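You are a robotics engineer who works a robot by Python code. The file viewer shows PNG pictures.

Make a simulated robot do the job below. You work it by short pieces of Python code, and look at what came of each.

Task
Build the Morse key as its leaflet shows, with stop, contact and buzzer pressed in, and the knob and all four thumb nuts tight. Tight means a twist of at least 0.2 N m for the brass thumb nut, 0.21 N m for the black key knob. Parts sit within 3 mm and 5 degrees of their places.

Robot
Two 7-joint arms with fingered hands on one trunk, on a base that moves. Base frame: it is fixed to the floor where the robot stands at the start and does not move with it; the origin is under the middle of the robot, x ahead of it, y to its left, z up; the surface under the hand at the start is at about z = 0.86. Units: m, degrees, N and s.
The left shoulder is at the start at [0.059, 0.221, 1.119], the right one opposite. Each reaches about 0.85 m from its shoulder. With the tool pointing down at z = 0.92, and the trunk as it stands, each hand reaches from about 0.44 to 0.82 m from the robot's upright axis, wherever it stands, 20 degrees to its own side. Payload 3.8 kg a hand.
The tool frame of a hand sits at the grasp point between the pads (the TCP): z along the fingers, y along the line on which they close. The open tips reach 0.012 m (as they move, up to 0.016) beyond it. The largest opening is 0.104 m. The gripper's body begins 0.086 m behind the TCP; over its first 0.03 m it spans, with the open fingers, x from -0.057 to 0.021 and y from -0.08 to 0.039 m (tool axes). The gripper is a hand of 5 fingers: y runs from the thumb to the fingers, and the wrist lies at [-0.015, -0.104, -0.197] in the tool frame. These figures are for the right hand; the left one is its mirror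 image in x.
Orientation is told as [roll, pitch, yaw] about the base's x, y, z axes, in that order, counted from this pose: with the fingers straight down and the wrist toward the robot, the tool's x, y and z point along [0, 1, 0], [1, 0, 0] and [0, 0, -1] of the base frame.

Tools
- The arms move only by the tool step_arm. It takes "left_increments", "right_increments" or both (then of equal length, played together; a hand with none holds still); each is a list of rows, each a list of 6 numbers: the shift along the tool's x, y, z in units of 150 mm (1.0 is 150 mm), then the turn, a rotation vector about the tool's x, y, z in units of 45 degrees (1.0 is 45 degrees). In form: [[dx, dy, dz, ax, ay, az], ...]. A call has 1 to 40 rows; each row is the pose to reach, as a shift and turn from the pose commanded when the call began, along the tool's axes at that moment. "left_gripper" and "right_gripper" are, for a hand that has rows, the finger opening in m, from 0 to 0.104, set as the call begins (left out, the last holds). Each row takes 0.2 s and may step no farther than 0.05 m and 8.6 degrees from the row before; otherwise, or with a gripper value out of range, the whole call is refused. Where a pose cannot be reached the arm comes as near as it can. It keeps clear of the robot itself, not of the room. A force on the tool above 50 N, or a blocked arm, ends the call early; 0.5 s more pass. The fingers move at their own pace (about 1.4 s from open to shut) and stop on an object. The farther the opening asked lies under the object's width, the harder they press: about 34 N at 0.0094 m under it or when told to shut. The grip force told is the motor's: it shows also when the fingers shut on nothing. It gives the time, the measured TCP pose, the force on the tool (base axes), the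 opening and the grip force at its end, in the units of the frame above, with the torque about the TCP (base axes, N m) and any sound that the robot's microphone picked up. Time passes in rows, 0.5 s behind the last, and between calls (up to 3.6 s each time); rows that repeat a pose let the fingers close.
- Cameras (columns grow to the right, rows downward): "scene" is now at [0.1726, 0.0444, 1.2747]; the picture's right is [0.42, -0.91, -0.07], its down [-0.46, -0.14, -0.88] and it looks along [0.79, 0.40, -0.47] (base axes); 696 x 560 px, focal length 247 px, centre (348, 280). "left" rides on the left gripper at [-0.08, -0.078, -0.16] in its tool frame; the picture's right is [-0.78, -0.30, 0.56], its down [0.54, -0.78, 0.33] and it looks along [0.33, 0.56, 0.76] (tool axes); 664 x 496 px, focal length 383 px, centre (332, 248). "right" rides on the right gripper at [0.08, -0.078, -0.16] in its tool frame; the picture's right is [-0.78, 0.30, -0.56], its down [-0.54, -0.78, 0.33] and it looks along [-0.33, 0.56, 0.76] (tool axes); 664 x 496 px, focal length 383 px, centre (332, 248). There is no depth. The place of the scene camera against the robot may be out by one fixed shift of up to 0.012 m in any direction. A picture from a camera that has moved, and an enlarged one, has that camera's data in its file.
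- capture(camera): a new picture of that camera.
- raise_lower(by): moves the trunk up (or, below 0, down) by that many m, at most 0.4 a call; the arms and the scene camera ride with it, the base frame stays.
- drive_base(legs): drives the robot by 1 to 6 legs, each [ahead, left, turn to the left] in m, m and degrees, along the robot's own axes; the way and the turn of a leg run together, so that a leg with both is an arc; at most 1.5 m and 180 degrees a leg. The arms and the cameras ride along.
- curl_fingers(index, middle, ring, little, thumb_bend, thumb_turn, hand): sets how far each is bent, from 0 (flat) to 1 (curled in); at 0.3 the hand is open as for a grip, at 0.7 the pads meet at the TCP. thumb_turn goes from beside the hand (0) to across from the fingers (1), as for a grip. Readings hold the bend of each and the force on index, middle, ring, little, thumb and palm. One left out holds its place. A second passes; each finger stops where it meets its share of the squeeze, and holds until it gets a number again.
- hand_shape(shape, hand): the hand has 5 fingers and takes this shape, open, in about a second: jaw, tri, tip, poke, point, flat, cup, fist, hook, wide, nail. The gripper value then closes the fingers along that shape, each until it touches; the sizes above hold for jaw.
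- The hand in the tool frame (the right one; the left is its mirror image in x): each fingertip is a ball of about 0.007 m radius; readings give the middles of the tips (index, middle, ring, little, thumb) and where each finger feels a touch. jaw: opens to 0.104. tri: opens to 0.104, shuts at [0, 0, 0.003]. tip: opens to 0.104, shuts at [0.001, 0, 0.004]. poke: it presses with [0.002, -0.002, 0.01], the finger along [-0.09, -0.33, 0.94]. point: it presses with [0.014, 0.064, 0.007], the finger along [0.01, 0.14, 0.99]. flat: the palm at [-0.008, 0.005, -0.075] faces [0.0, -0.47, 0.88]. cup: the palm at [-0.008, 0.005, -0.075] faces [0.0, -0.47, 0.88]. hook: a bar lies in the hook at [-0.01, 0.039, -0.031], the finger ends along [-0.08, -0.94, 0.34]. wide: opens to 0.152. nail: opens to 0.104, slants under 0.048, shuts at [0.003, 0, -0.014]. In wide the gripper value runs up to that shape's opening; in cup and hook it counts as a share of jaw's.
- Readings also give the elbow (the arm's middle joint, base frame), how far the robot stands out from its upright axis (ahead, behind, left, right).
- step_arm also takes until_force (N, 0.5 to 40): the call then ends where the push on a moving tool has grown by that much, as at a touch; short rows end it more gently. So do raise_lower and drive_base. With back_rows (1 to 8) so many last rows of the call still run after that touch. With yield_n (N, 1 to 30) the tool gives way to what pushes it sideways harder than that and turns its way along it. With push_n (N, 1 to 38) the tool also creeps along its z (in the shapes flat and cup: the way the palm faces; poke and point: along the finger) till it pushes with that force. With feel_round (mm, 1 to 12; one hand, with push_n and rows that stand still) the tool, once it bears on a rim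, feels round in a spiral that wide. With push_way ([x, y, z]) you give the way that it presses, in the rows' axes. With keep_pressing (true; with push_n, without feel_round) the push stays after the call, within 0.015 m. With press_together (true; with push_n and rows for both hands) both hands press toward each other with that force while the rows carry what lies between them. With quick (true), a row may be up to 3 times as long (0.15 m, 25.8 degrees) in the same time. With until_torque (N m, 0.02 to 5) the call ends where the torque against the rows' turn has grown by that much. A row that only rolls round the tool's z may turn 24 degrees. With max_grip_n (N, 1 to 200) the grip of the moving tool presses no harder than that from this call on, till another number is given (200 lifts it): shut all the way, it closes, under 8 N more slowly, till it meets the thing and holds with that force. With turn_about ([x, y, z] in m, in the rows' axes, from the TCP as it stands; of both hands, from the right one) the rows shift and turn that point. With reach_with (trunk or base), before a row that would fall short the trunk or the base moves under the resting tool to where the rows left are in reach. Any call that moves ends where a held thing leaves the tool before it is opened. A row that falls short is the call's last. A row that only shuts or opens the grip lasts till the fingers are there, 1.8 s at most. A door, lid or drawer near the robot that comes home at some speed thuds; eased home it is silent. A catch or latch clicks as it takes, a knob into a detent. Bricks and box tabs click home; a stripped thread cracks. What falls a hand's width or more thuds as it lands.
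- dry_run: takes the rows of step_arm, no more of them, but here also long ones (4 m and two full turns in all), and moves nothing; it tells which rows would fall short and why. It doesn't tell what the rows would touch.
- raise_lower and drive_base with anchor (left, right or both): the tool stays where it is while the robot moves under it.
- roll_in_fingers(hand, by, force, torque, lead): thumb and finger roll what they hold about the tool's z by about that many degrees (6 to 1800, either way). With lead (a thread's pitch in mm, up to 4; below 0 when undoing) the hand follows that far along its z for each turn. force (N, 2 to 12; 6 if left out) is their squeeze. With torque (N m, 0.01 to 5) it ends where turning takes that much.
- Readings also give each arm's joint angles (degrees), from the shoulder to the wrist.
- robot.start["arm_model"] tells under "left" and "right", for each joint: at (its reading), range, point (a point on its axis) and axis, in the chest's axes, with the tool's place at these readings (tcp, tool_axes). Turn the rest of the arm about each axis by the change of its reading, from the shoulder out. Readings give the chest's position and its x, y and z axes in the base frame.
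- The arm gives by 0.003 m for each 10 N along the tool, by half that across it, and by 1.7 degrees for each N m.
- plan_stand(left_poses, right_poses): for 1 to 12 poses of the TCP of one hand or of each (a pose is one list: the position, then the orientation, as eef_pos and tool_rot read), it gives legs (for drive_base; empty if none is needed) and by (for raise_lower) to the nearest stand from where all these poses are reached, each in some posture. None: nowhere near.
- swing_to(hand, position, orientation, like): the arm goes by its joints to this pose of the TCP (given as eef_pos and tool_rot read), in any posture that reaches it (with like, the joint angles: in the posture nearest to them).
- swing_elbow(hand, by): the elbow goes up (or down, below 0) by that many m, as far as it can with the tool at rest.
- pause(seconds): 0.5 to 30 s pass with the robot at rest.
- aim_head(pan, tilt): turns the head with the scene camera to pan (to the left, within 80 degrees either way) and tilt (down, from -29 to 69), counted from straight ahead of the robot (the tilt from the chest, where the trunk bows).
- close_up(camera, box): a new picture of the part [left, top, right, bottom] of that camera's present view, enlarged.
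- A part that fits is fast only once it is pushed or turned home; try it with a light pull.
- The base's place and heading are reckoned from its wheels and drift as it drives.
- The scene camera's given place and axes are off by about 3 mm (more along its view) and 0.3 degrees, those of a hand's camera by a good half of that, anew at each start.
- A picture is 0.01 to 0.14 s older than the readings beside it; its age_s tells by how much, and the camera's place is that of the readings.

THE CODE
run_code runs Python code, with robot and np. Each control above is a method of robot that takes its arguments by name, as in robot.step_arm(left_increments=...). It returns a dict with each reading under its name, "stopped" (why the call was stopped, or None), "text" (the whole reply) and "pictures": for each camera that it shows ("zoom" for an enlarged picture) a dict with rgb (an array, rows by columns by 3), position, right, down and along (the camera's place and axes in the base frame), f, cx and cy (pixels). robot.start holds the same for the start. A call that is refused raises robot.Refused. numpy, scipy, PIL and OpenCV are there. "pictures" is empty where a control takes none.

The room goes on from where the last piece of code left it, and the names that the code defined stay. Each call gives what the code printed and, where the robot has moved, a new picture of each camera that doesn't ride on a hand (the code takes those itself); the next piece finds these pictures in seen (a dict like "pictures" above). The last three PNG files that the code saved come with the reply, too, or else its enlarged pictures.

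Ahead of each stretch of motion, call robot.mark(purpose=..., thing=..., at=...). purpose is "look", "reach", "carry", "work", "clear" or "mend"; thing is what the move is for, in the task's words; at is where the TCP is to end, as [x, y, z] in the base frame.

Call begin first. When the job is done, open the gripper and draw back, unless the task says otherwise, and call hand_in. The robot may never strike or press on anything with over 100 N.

Request:
begin()

```text
The code runs in /workdir/runs/start0.
t: 0.0
left_eef_pos: [0.2844, 0.4318, 1.135]
left_tool_rot: [0.0, 0.0, 0.0]
left_wrist_force: [0.1, 0.0, -0.5]
left_torque: [0.01, 0.0, 0.02]
left_width: 0.1036
left_gripper_force: 0.0
left_shape: jaw
left_bend: [0.3, 0.3, 0.3, 0.3, 0.3, 0.97]
left_finger forces: [0.0, 0.0, 0.0, 0.0, 0.0, 0.0]
left_fingertips: [[-0.0062, 0.0585, 0.0031], [0.0109, 0.0591, 0.0036], [0.0279, 0.0601, 0.0001], [0.0427, 0.0572, -0.0179], [0.0, -0.0592, 0.002]]
left_joint angles: [-14.7, 68.6, 86.4, 126.6, 95.7, -114.4, 16.7]
left_elbow: [0.0274, 0.5049, 1.05]
right_eef_pos: [0.6203, 0.0135, 1.1222]
right_tool_rot: [-0.1, 0.0, 0.0]
right_wrist_force: [0.9, -0.1, -0.5]
right_torque: [0.01, 0.0, 0.01]
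right_width: 0.1036
right_gripper_force: 0.1
right_shape: jaw
right_bend: [0.3, 0.3, 0.3, 0.3, 0.3, 0.97]
right_finger forces: [0.0, 0.1, 0.0, 0.0, 0.0, 0.0]
right_fingertips: [[0.0057, 0.0576, 0.0033], [-0.0105, 0.059, 0.0045], [-0.0277, 0.059, -0.0003], [-0.0432, 0.0576, -0.0188], [0.0003, -0.0595, 0.0023]]
right_joint angles: [111.2, 11.0, -70.8, 69.2, -118.4, 93.0, -126.8]
right_elbow: [0.3415, -0.2507, 1.1868]
trunk travel left (down, up): [-0.2, 0.256]
robot x, y, heading: [0.0006, 0.0009, -0.1]
stands out: [0.696, 0.316, 0.563, 0.325]
chest position: [0.0191, -0.0006, 1.1257]
chest axes: [[0.9851, 0.0, -0.1721], [0.0, 1.0, -0.0001], [0.1721, 0.0001, 0.9851]]
head pan, tilt: [25.0, 19.4]
at 0 s; pictures: scene
```

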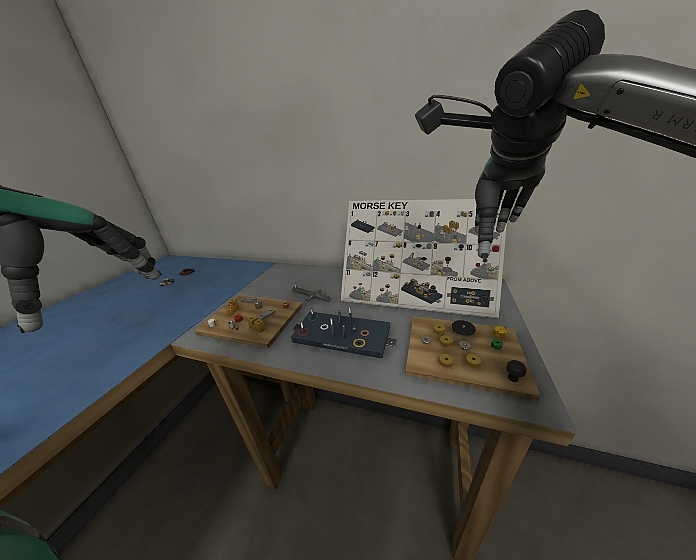

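```python
from PIL import Image
import json
def save(p,name):
    Image.fromarray(p['rgb']).save(name)
print(robot.start.keys())
r=robot.close_up(camera="scene",box=[335,190,515,325])
print(r['text']); p=r['pictures']['zoom']; print({k:v for k,v in p.items() if k!='rgb'}, p['rgb'].shape)
save(p,'leaf.png')
r=robot.close_up(camera="scene",box=[185,275,335,365]); save(r['pictures']['zoom'],'left.png')
r=robot.close_up(camera="scene",box=[395,305,545,405]); save(r['pictures']['zoom'],'right.png')
print(robot.start['arm_model'])
```

```text
dict_keys(['stopped', 'text', 't', 'left_eef_pos', 'left_tool_rot', 'left_wrist_force', 'left_torque', 'left_width', 'left_gripper_force', 'left_shape', 'left_bend', 'left_finger forces', 'left_fingertips', 'left_joint angles', 'left_elbow', 'right_eef_pos', 'right_tool_rot', 'right_wrist_force', 'right_torque', 'right_width', 'right_gripper_force', 'right_shape', 'right_bend', 'right_finger forces', 'right_fingertips', 'right_joint angles', 'right_elbow', 'trunk travel left (down, up)', 'robot x, y, heading', 'stands out', 'chest position', 'chest axes', 'head pan, tilt', 'pictures', 'arm_model'])
3.87 times; it has an f, cx and cy of its own
{'position': array([0.1726, 0.0444, 1.2747]), 'right': array([ 0.4169, -0.906 , -0.0727]), 'down': array([-0.4582, -0.1404, -0.8777]), 'along': array([ 0.785 ,  0.3993, -0.4737]), 'f': 954.6, 'cx': 50.3, 'cy': 367.0, 'age_s': 0.049} (560, 696, 3)
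{'left': {'at': [-14.73, 68.57, 86.35, 126.61, 95.71, -114.38, 16.73], 'range': [[-66.0, 170.0], [-23.0, 147.0], [-147.0, 147.0], [2.0, 144.0], [-164.0, 164.0], [-115.0, 115.0], [-172.0, 172.0]], 'point': [[0.0397, 0.1519, 0.0002], [0.0397, 0.221, 0.0002], [0.0316, 0.3025, -0.0307], [0.0214, 0.5036, -0.0768], [0.0553, 0.5046, 0.0268], [0.1209, 0.446, 0.2318], [0.1611, 0.446, 0.1942]], 'axis': [[0.0, -1.0, -0.0001], [0.9672, 0.0001, -0.2541], [0.0928, -0.9309, 0.3532], [0.9502, -0.0232, -0.3109], [-0.2943, 0.2627, -0.9189], [-0.197, -0.9575, -0.2106], [-0.7303, 0.0, 0.6831]], 'slides': [False, False, False, False, False, False, False], 'tcp': [0.2578, 0.431, 0.0555], 'tool_axes': [[0.0003, 1.0, 0.0004], [0.9851, -0.0004, 0.1722], [0.1722, 0.0003, -0.9851]]}, 'right': {'at': [111.17, 10.97, -70.84, 69.18, -118.41, 92.99, -126.85], 'range': [[-66.0, 170.0], [-23.0, 147.0], [-147.0, 147.0], [2.0, 144.0], [-164.0, 164.0], [-115.0, 115.0], [-172.0, 172.0]], 'point': [[0.0397, -0.1522, 0.0002], [0.0397, -0.2212, 0.0002], [0.1199, -0.2379, 0.0313], [0.3085, -0.2494, 0.1148], [0.3722, -0.1805, 0.1703], [0.455, -0.0023, 0.2758], [0.4951, -0.0023, 0.2382]], 'axis': [[0.0, -1.0, -0.0001], [0.3614, 0.0001, -0.9324], [0.9154, -0.1903, 0.3548], [-0.3996, -0.3223, 0.8581], [0.3711, 0.7991, 0.473], [-0.5471, 0.5997, -0.584], [0.7299, 0.0003, -0.6835]], 'slides': [False, False, False, False, False, False, False], 'tcp': [0.5917, 0.0128, 0.0994], 'tool_axes': [[-0.0003, 1.0, 0.0002], [0.9852, 0.0002, 0.1716], [0.1716, 0.0002, -0.9852]]}}
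at 0 s; pictures: leaf.png, left.png, right.png
```

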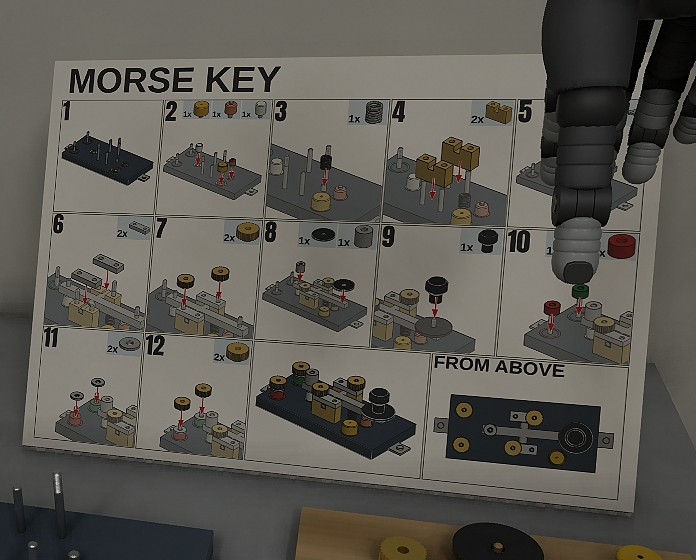

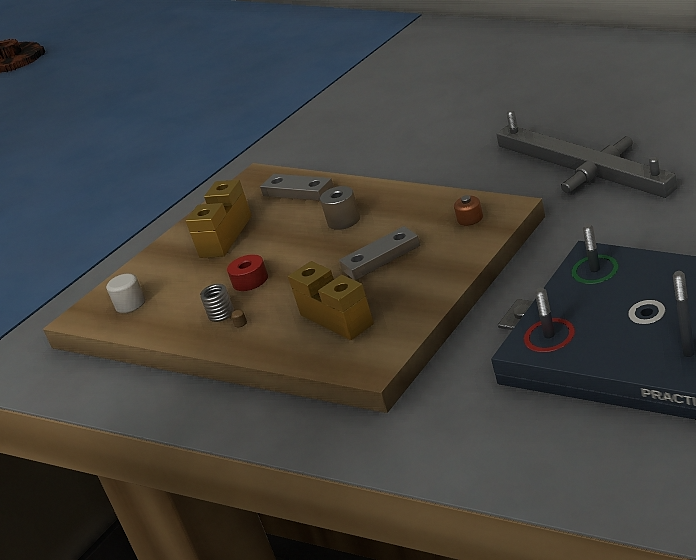

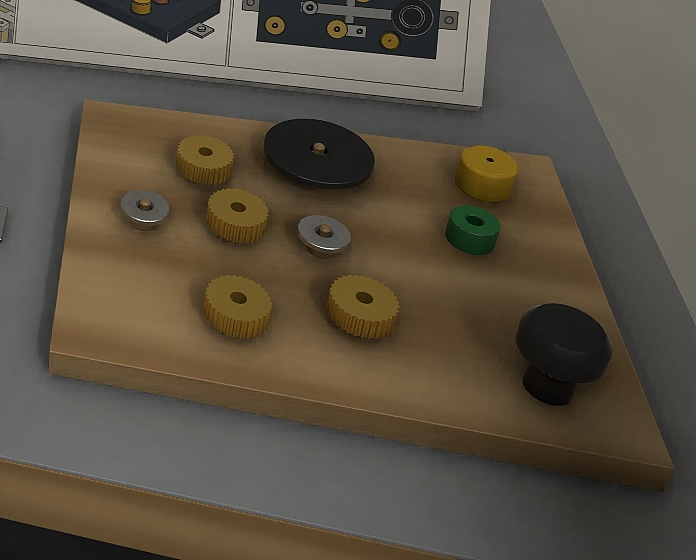

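```python
def zoom(cam,box,name=None,up=1):
    r=robot.close_up(camera=cam,box=box); p=r['pictures']['zoom']
    if name:
        im=Image.fromarray(p['rgb'])
        if up!=1: im=im.resize((int(im.width*up),int(im.height*up)),Image.LANCZOS)
        im.save(name)
    return p
p=zoom('scene',[340,205,440,285],'a.png',1.6)
p=zoom('scene',[410,240,510,320],'b.png',1.6)
p=zoom('scene',[285,285,401,378],'c.png',1.6)
```

```text
at 0 s; pictures: a.png, b.png, c.png
```

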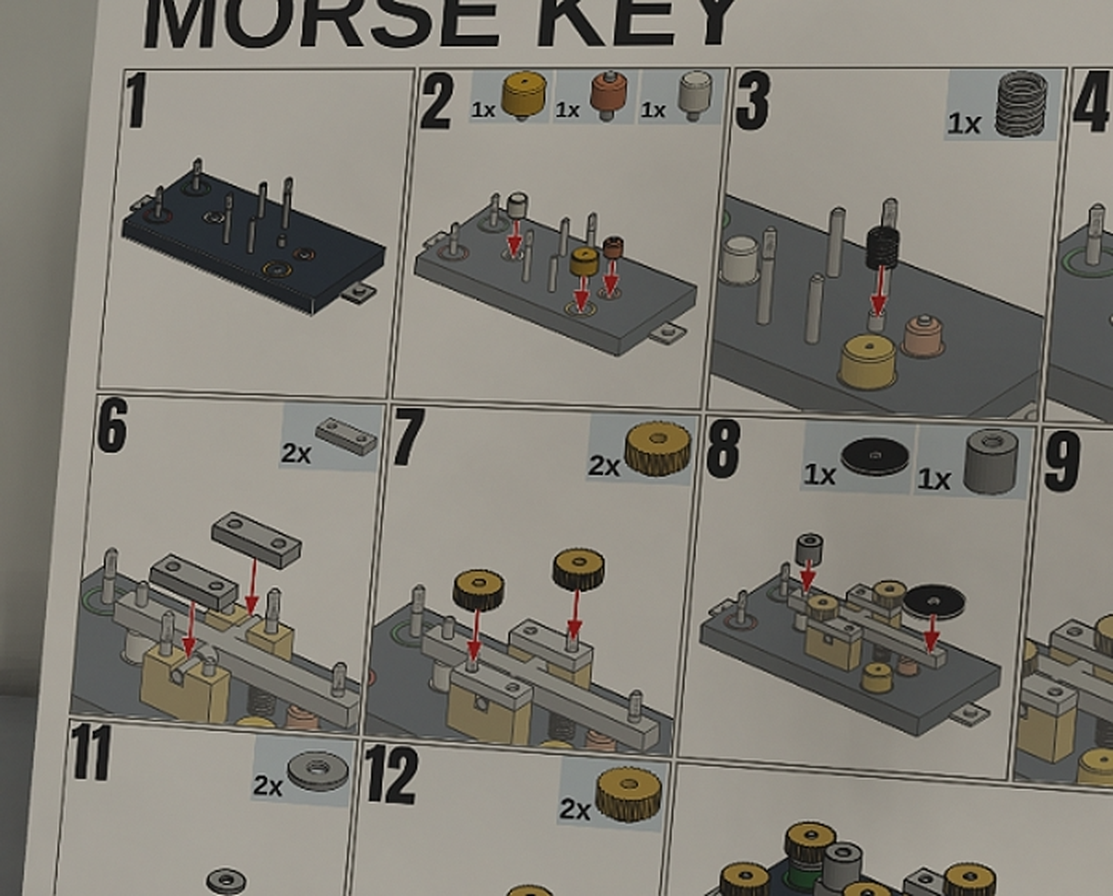

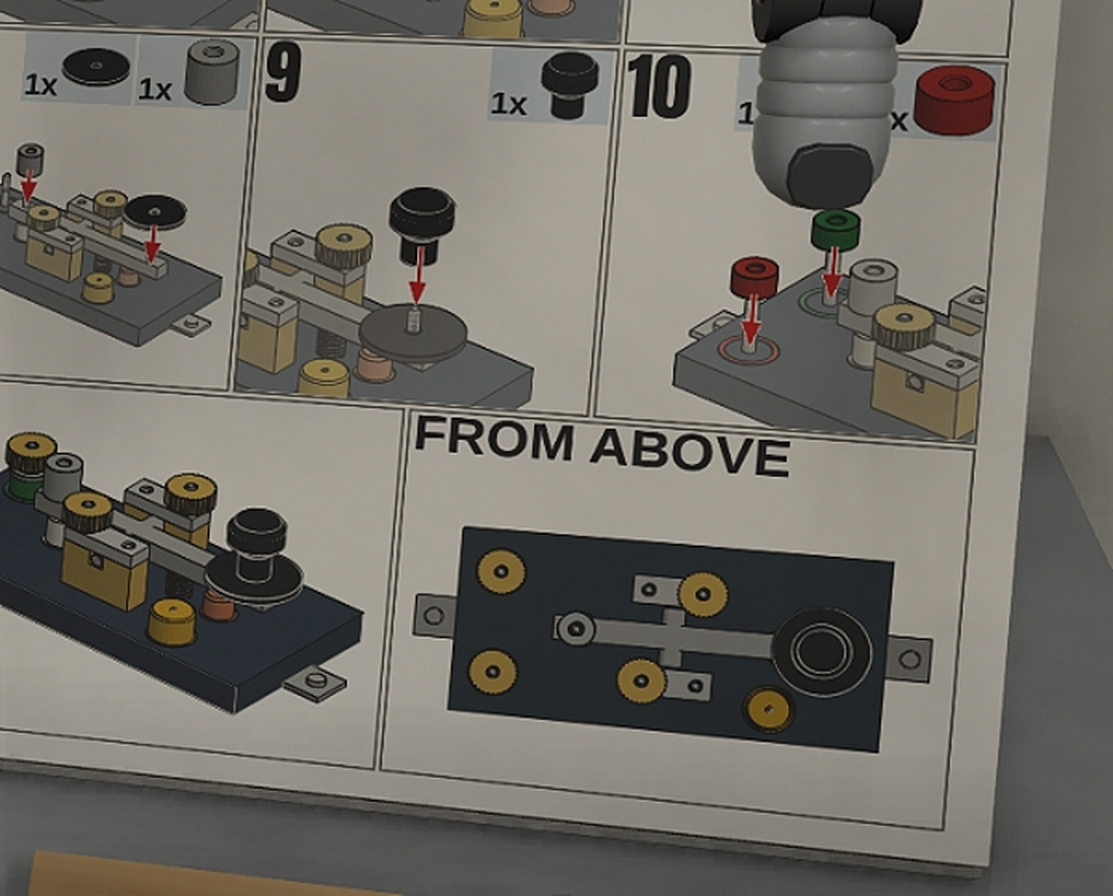

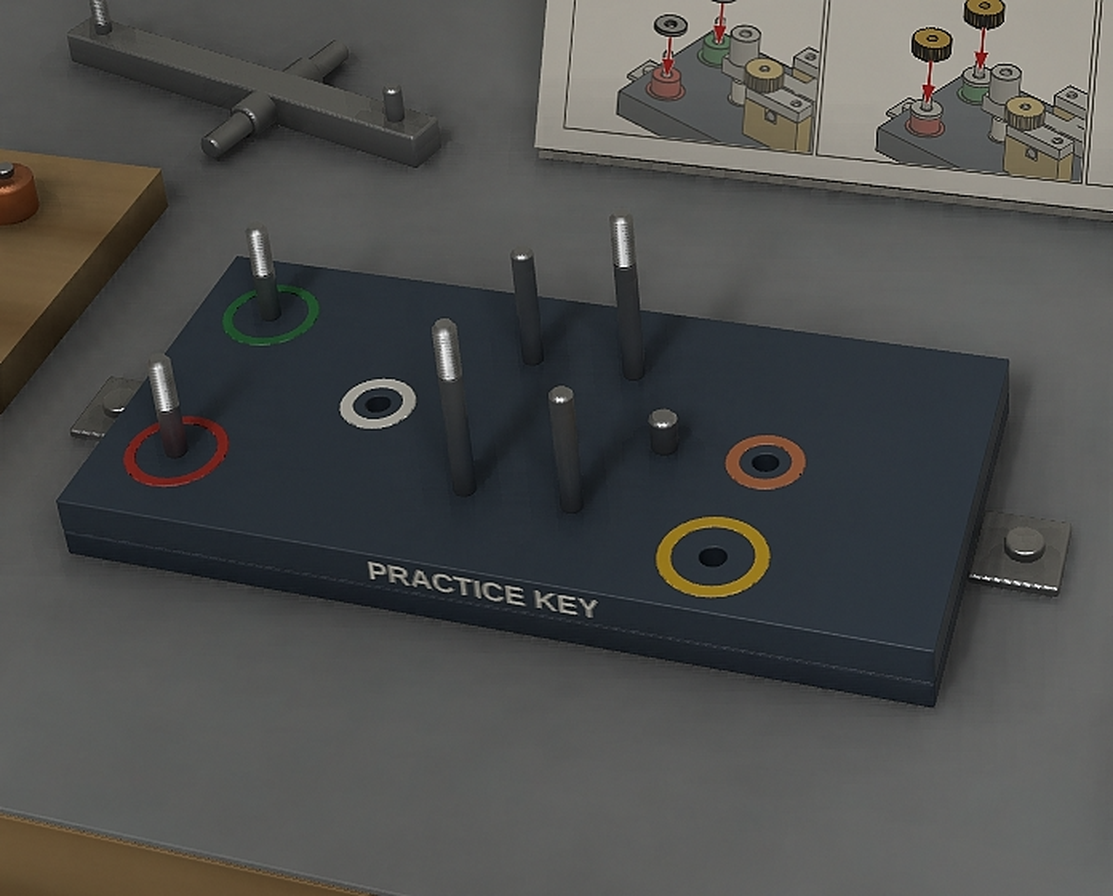

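```python
r=robot.capture(camera='right'); save(r['pictures']['right'],'r.png'); print({k:v for k,v in r['pictures']['right'].items() if k!='rgb'})
r=robot.capture(camera='left'); save(r['pictures']['left'],'l.png')
p=zoom('scene',[335,240,435,320],'a.png',1.6)
```

```text
{'position': array([0.5424, 0.0935, 1.2821]), 'right': array([ 0.2971, -0.7747,  0.5583]), 'down': array([-0.7765, -0.5362, -0.3309]), 'along': array([ 0.5557, -0.3352, -0.7609]), 'f': 382.7, 'cx': 332.0, 'cy': 248.0, 'age_s': 0.04}
at 0 s; pictures: r.png, l.png, a.png
```

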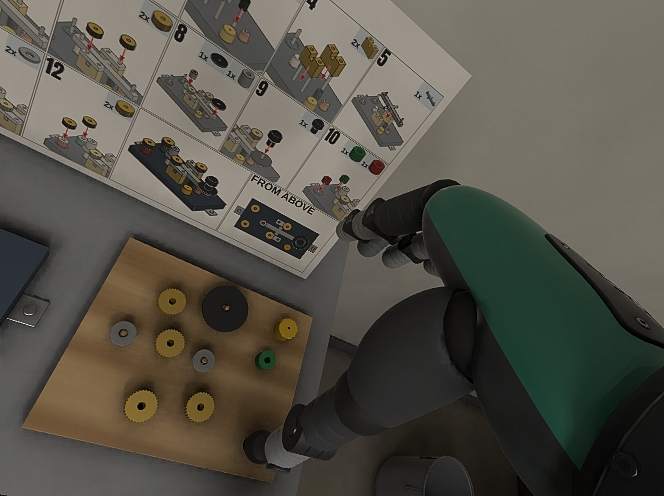

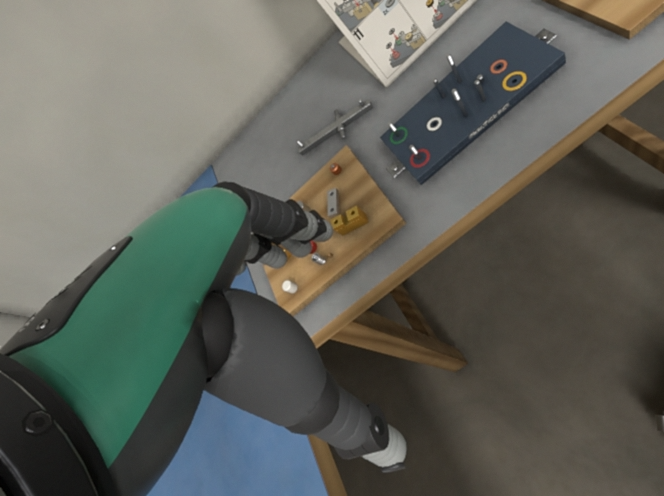

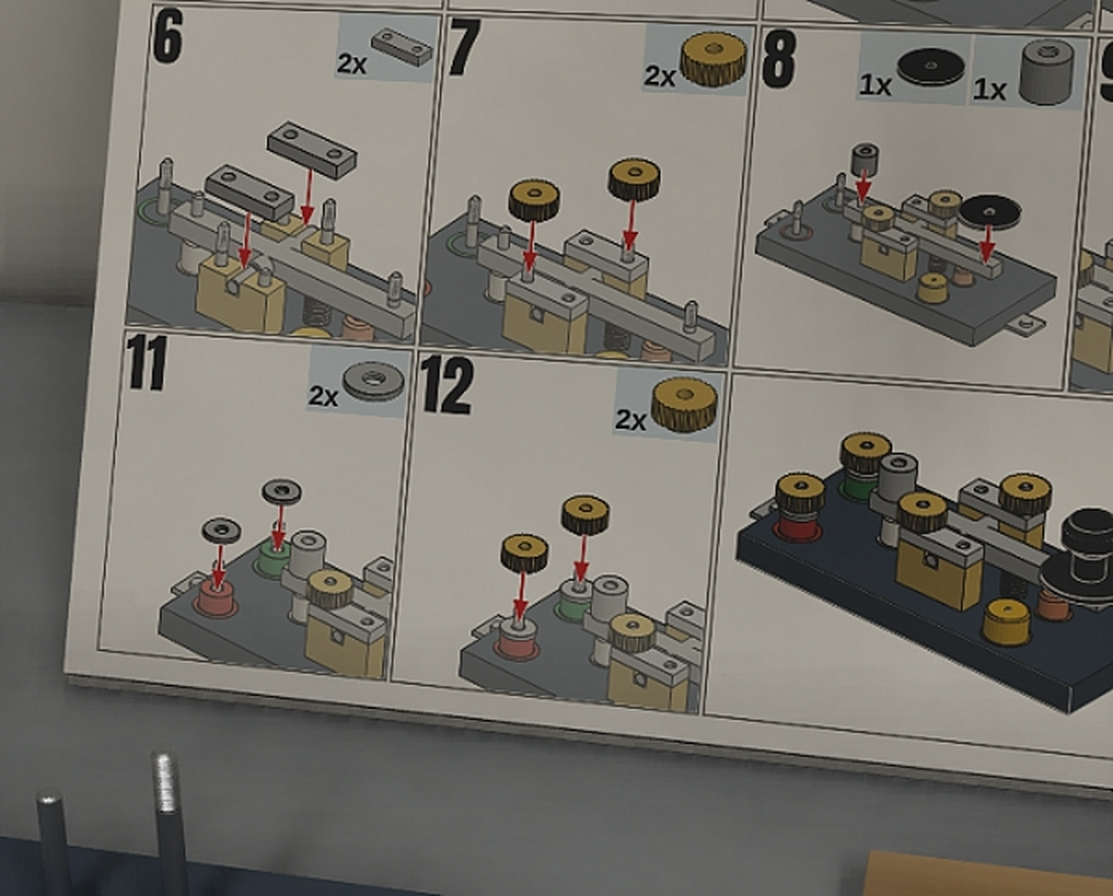

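```python
p=zoom('right',[250,10,450,160],'a.png',1.6)
R_tray=zoom('right',[90,270,320,480],'b.png',1.6)
L_board=zoom('left',[370,10,580,200],'c.png',1.6)
```

```text
at 0 s; pictures: a.png, b.png, c.png
```

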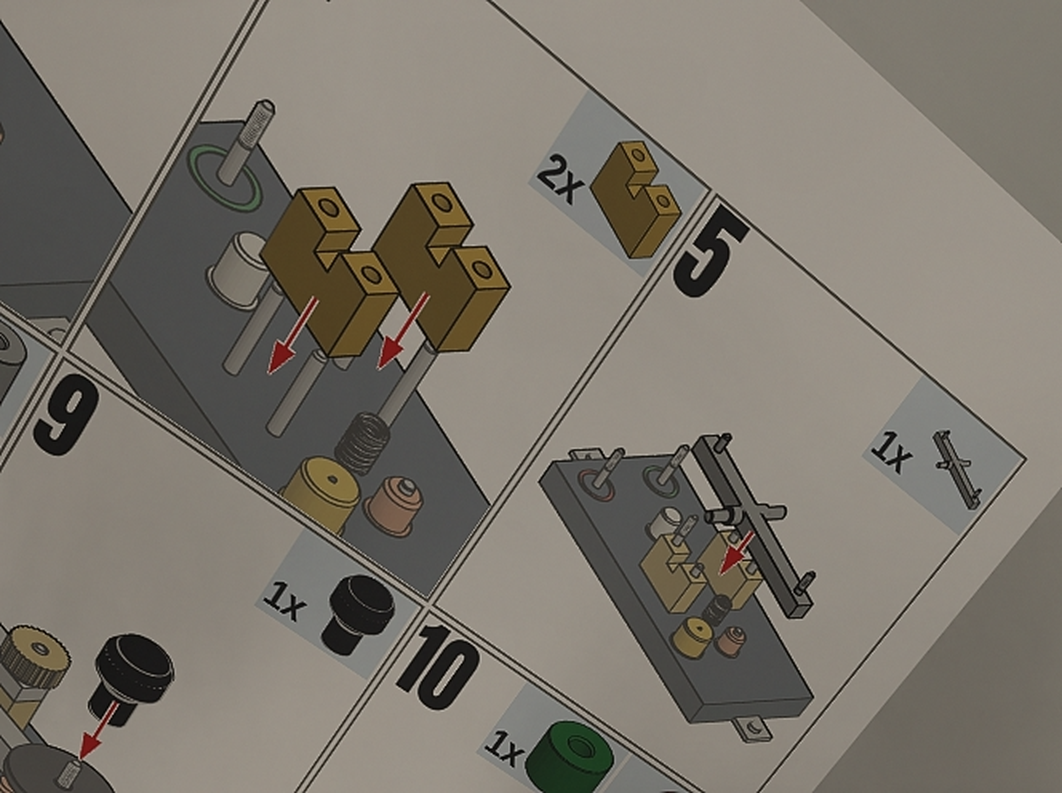

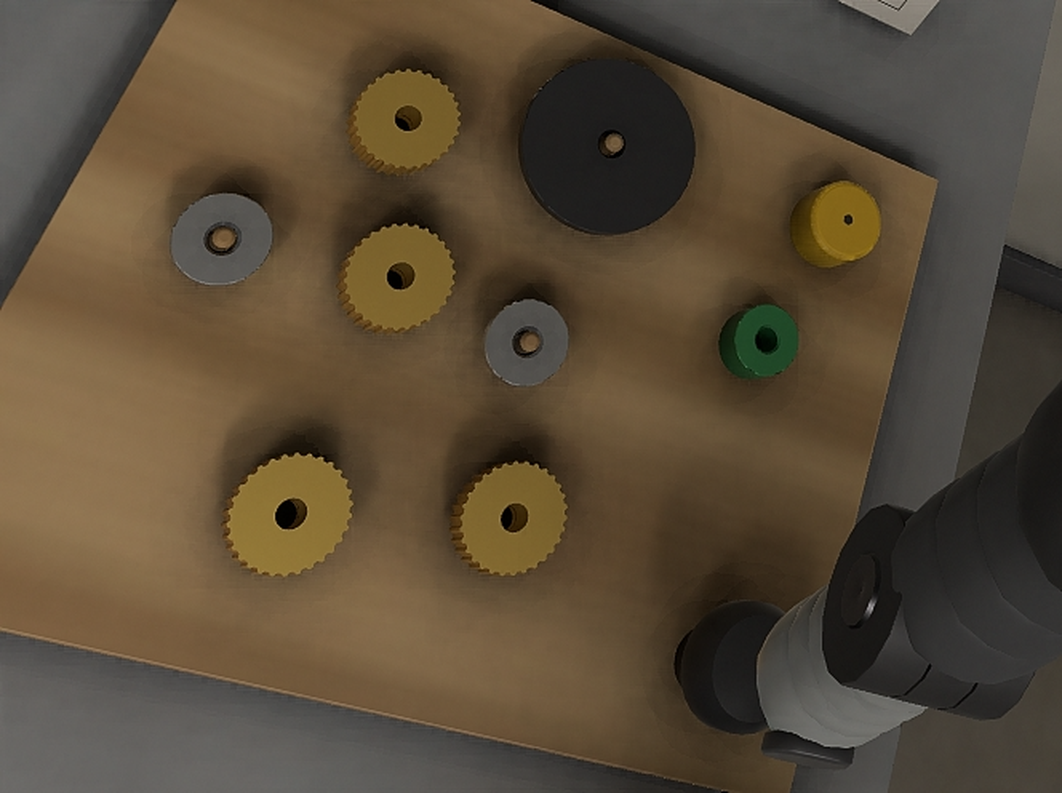

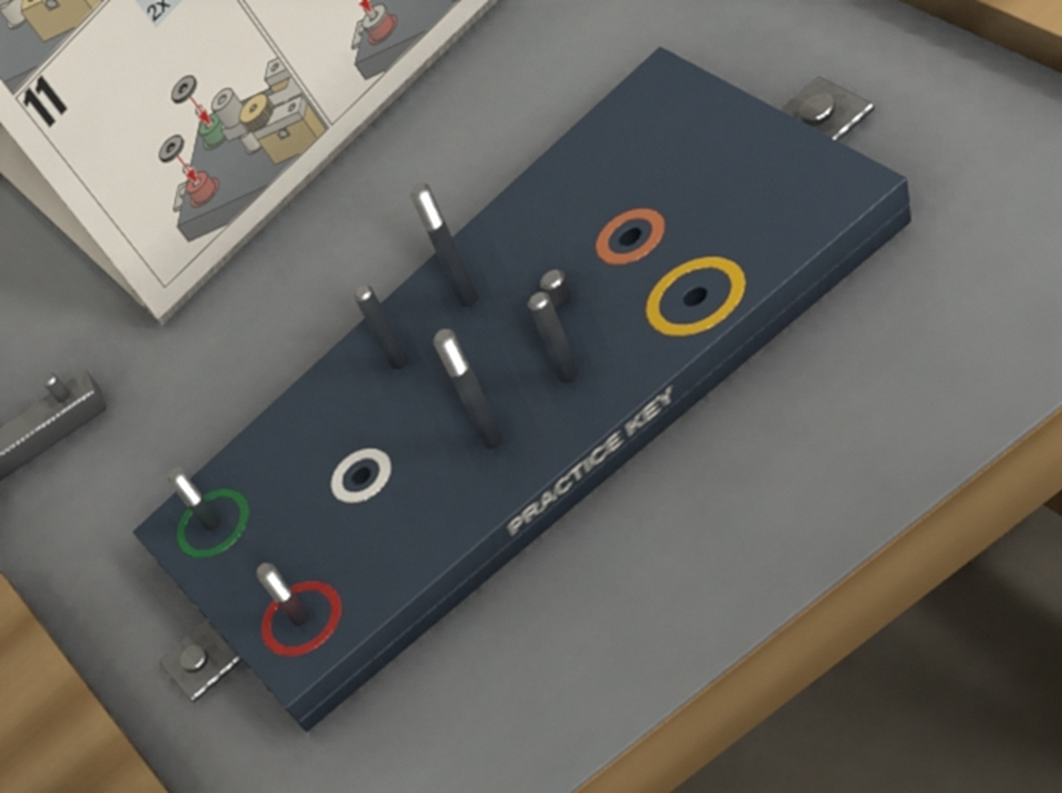

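```python
import pickle, cv2
from scipy.spatial.transform import Rotation as Rot
np.set_printoptions(precision=4,suppress=True,linewidth=160)
PICS={}
def Z(key,cam,box,up=1.6,show=True):
    p=robot.close_up(camera=cam,box=box)['pictures']['zoom']; PICS[key]=p
    if show:
        im=Image.fromarray(p['rgb']); 
        if up!=1: im=im.resize((int(round(im.width*up)),int(round(im.height*up))),Image.LANCZOS)
        im.save(key+'.png')
    p['up']=up
    return p
def ray(p,u,v,up=1):
    u=(u+0.5)/up-0.5; v=(v+0.5)/up-0.5
    d=np.array(p['along'])+np.array(p['right'])*(u-p['cx'])/p['f']+np.array(p['down'])*(v-p['cy'])/p['f']
    return np.array(p['position']),d/np.linalg.norm(d)
def atz(p,u,v,z,up=1):
    o,d=ray(p,u,v,up); return o+d*(z-o[2])/d[2]
def proj(p,X):
    X=np.asarray(X)-np.array(p['position']); z=X@np.array(p['along'])
    return np.stack([p['cx']+p['f']*(X@np.array(p['right']))/z,p['cy']+p['f']*(X@np.array(p['down']))/z],-1)
def tri(rays):
    A=np.zeros((3,3));b=np.zeros(3)
    for o,d in rays:
        M=np.eye(3)-np.outer(d,d);A+=M;b+=M@o
    X=np.linalg.solve(A,b)
    return X,[np.linalg.norm(np.cross(X-o,d)) for o,d in rays]
p=Z('s_board','scene',[285,285,401,378],2); print(p['f'],p['cx'],p['cy'],p['rgb'].shape)
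p=Z('s_lt','scene',[190,280,306,373],2)
p=Z('s_rt','scene',[412,305,528,398],2)
```

```text
1481.2 378.0 -29.0 (560, 696, 3)
at 0 s; pictures: s_board.png, s_lt.png, s_rt.png
```

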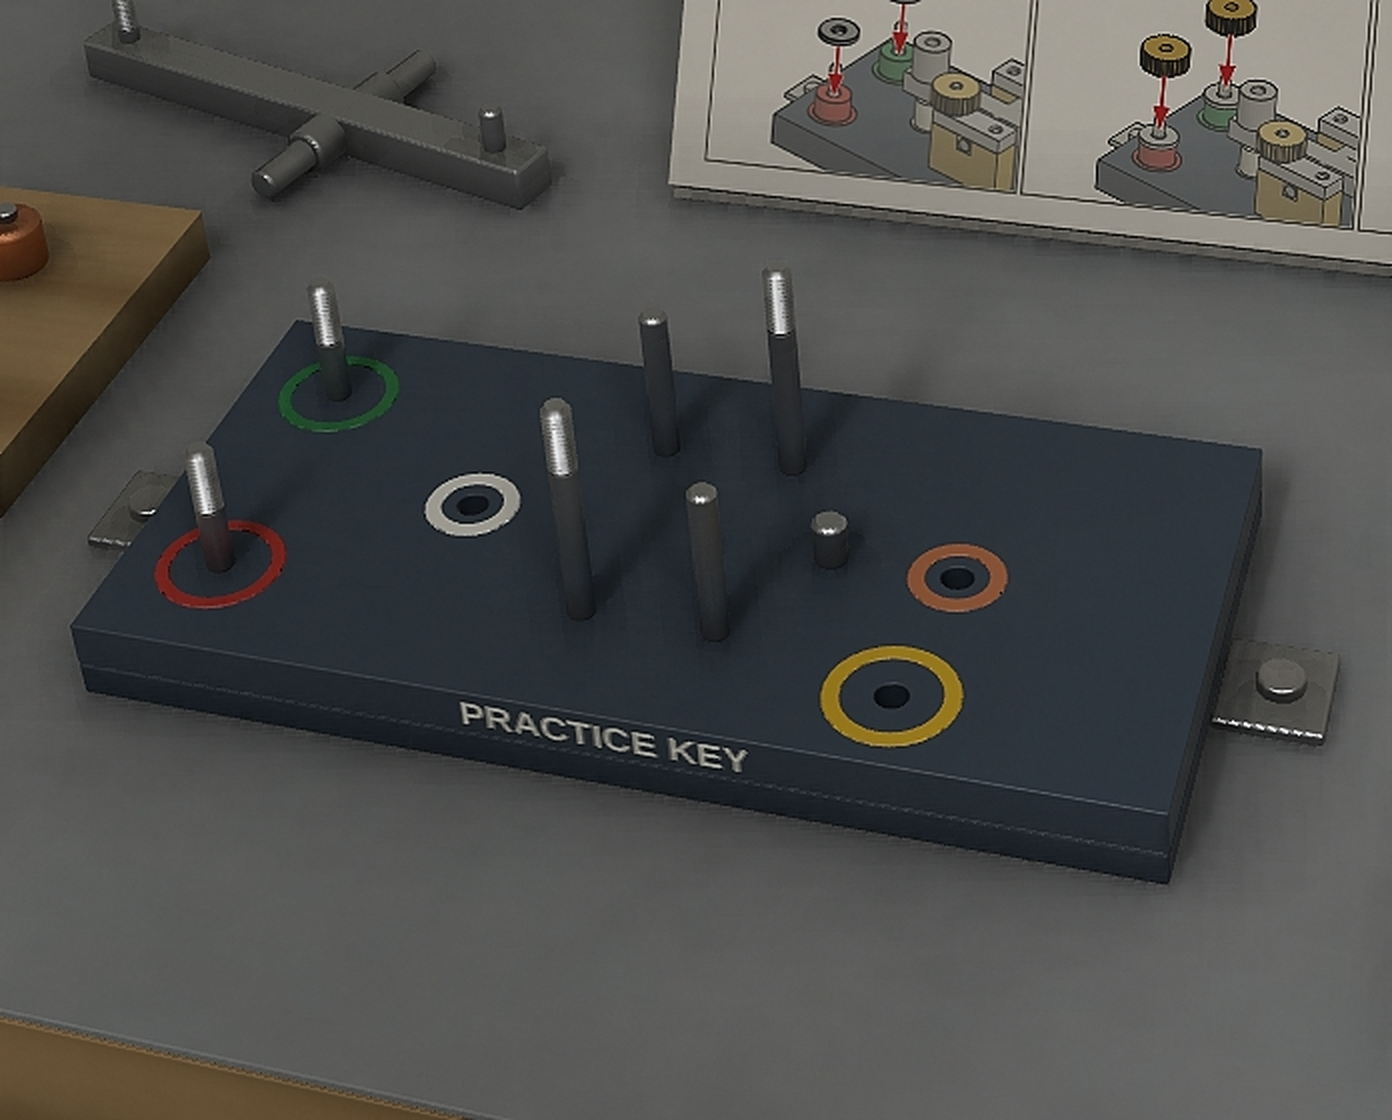

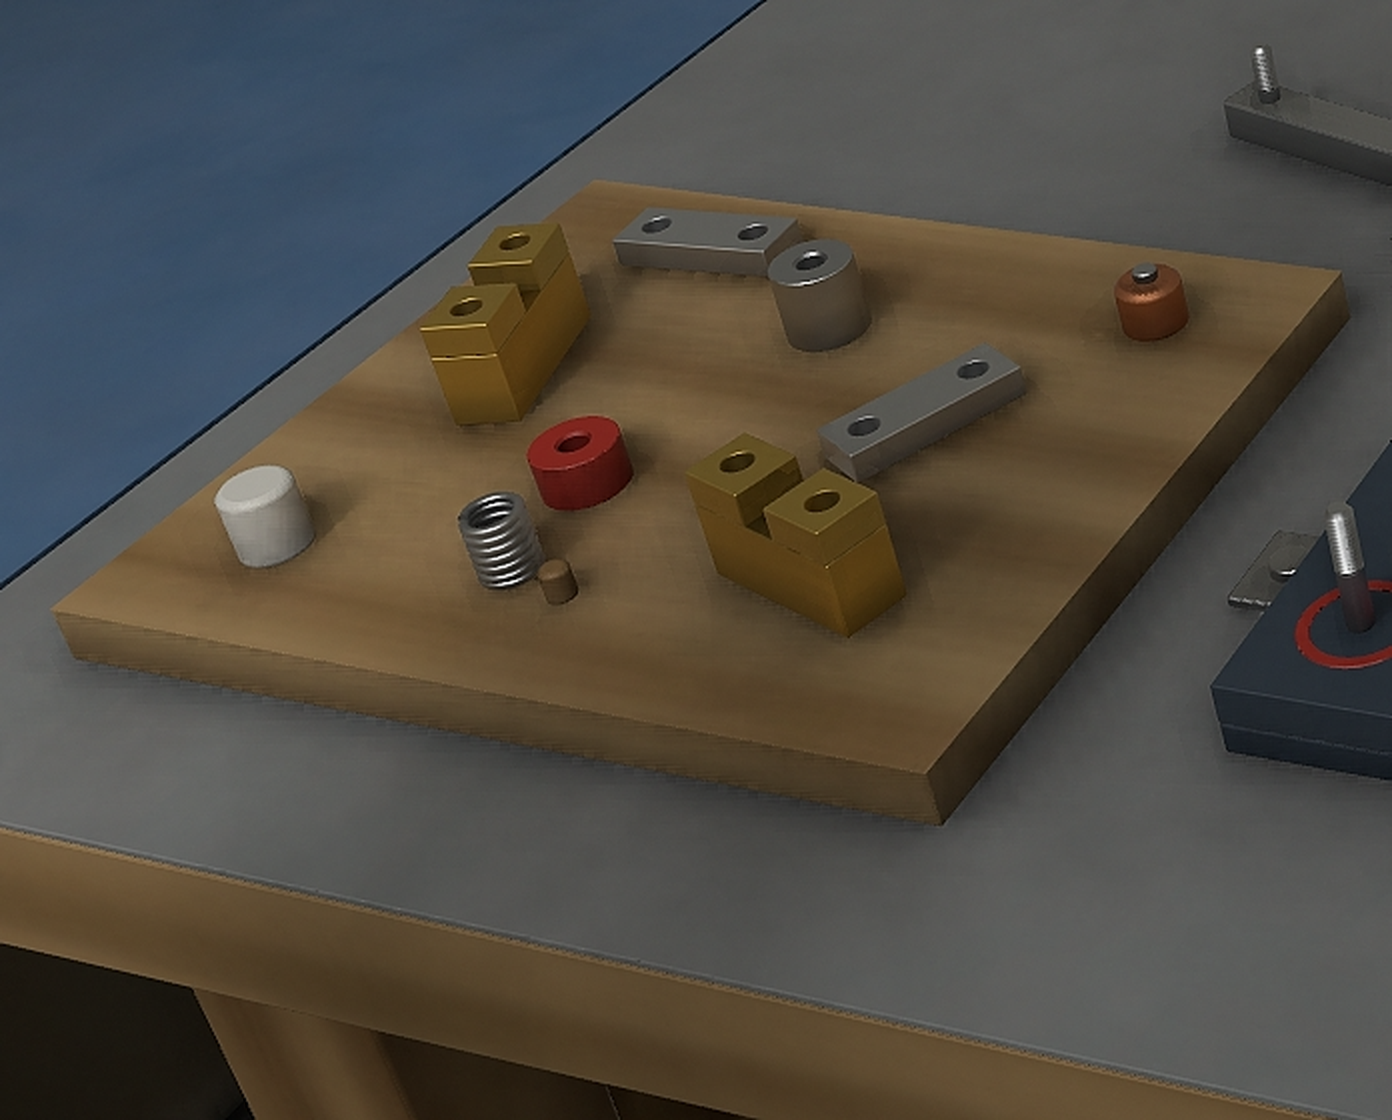

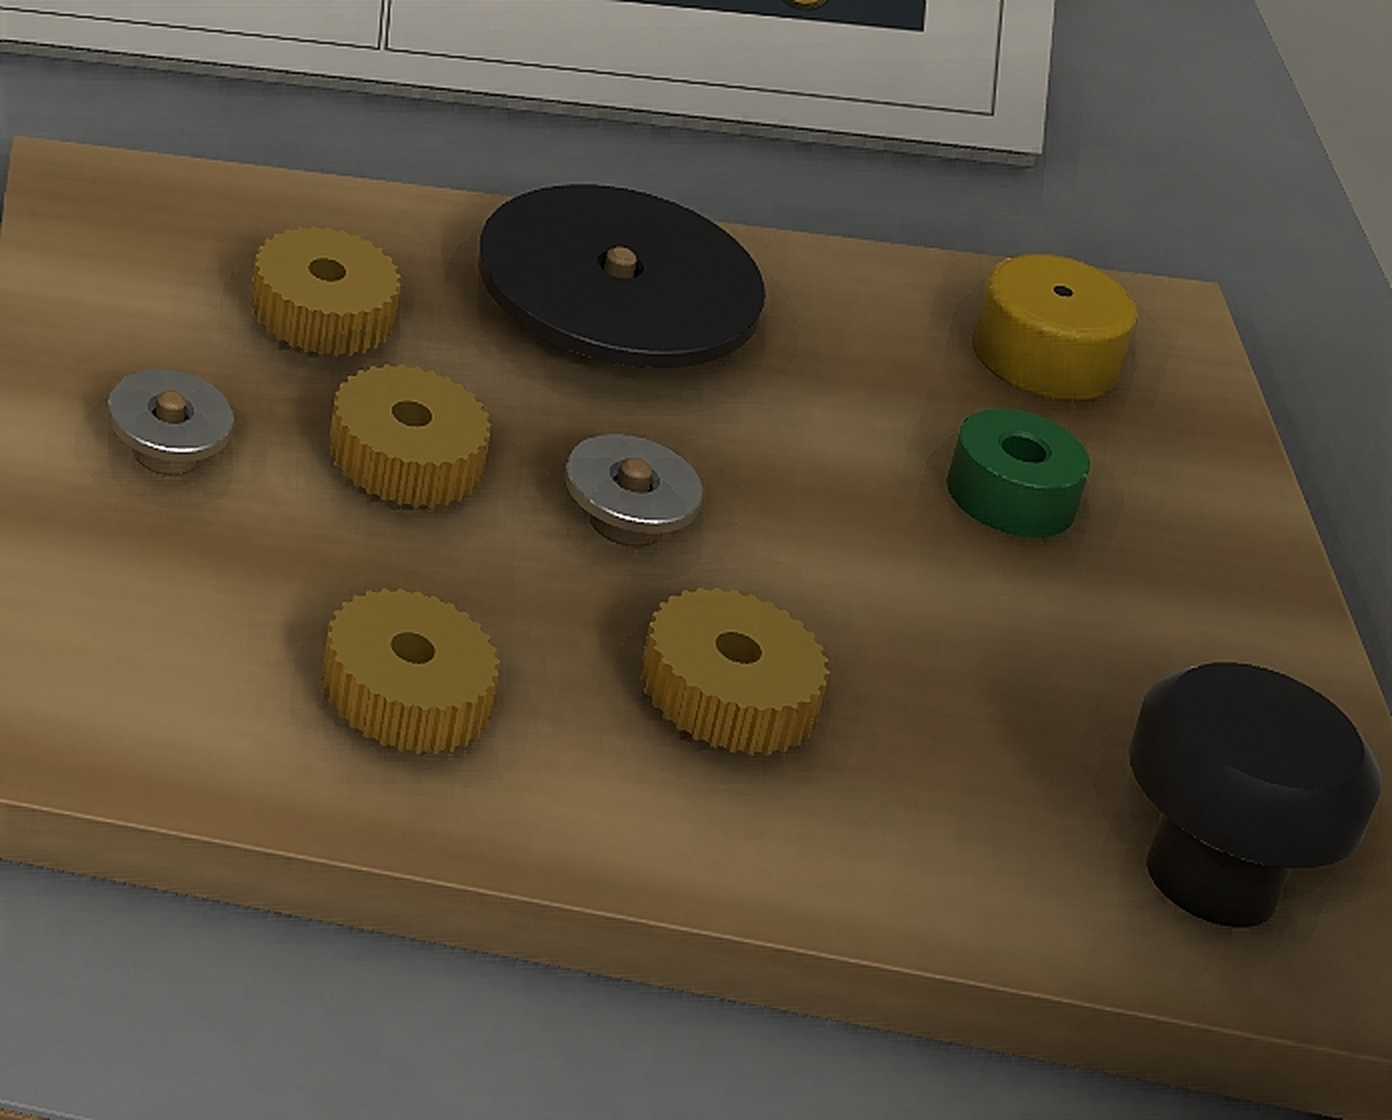

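```python
p=Z('l_board','left',[375,15,575,190],2); print(p['f'],p['cx'],p['cy'],p['rgb'].shape)
p=Z('l_lt','left',[255,90,425,310],2)
p=Z('r_rt','right',[90,270,320,480],2)
```

```text
1084.6 -73.3 660.4 (496, 664, 3)
at 0 s; pictures: l_board.png, l_lt.png, r_rt.png
```

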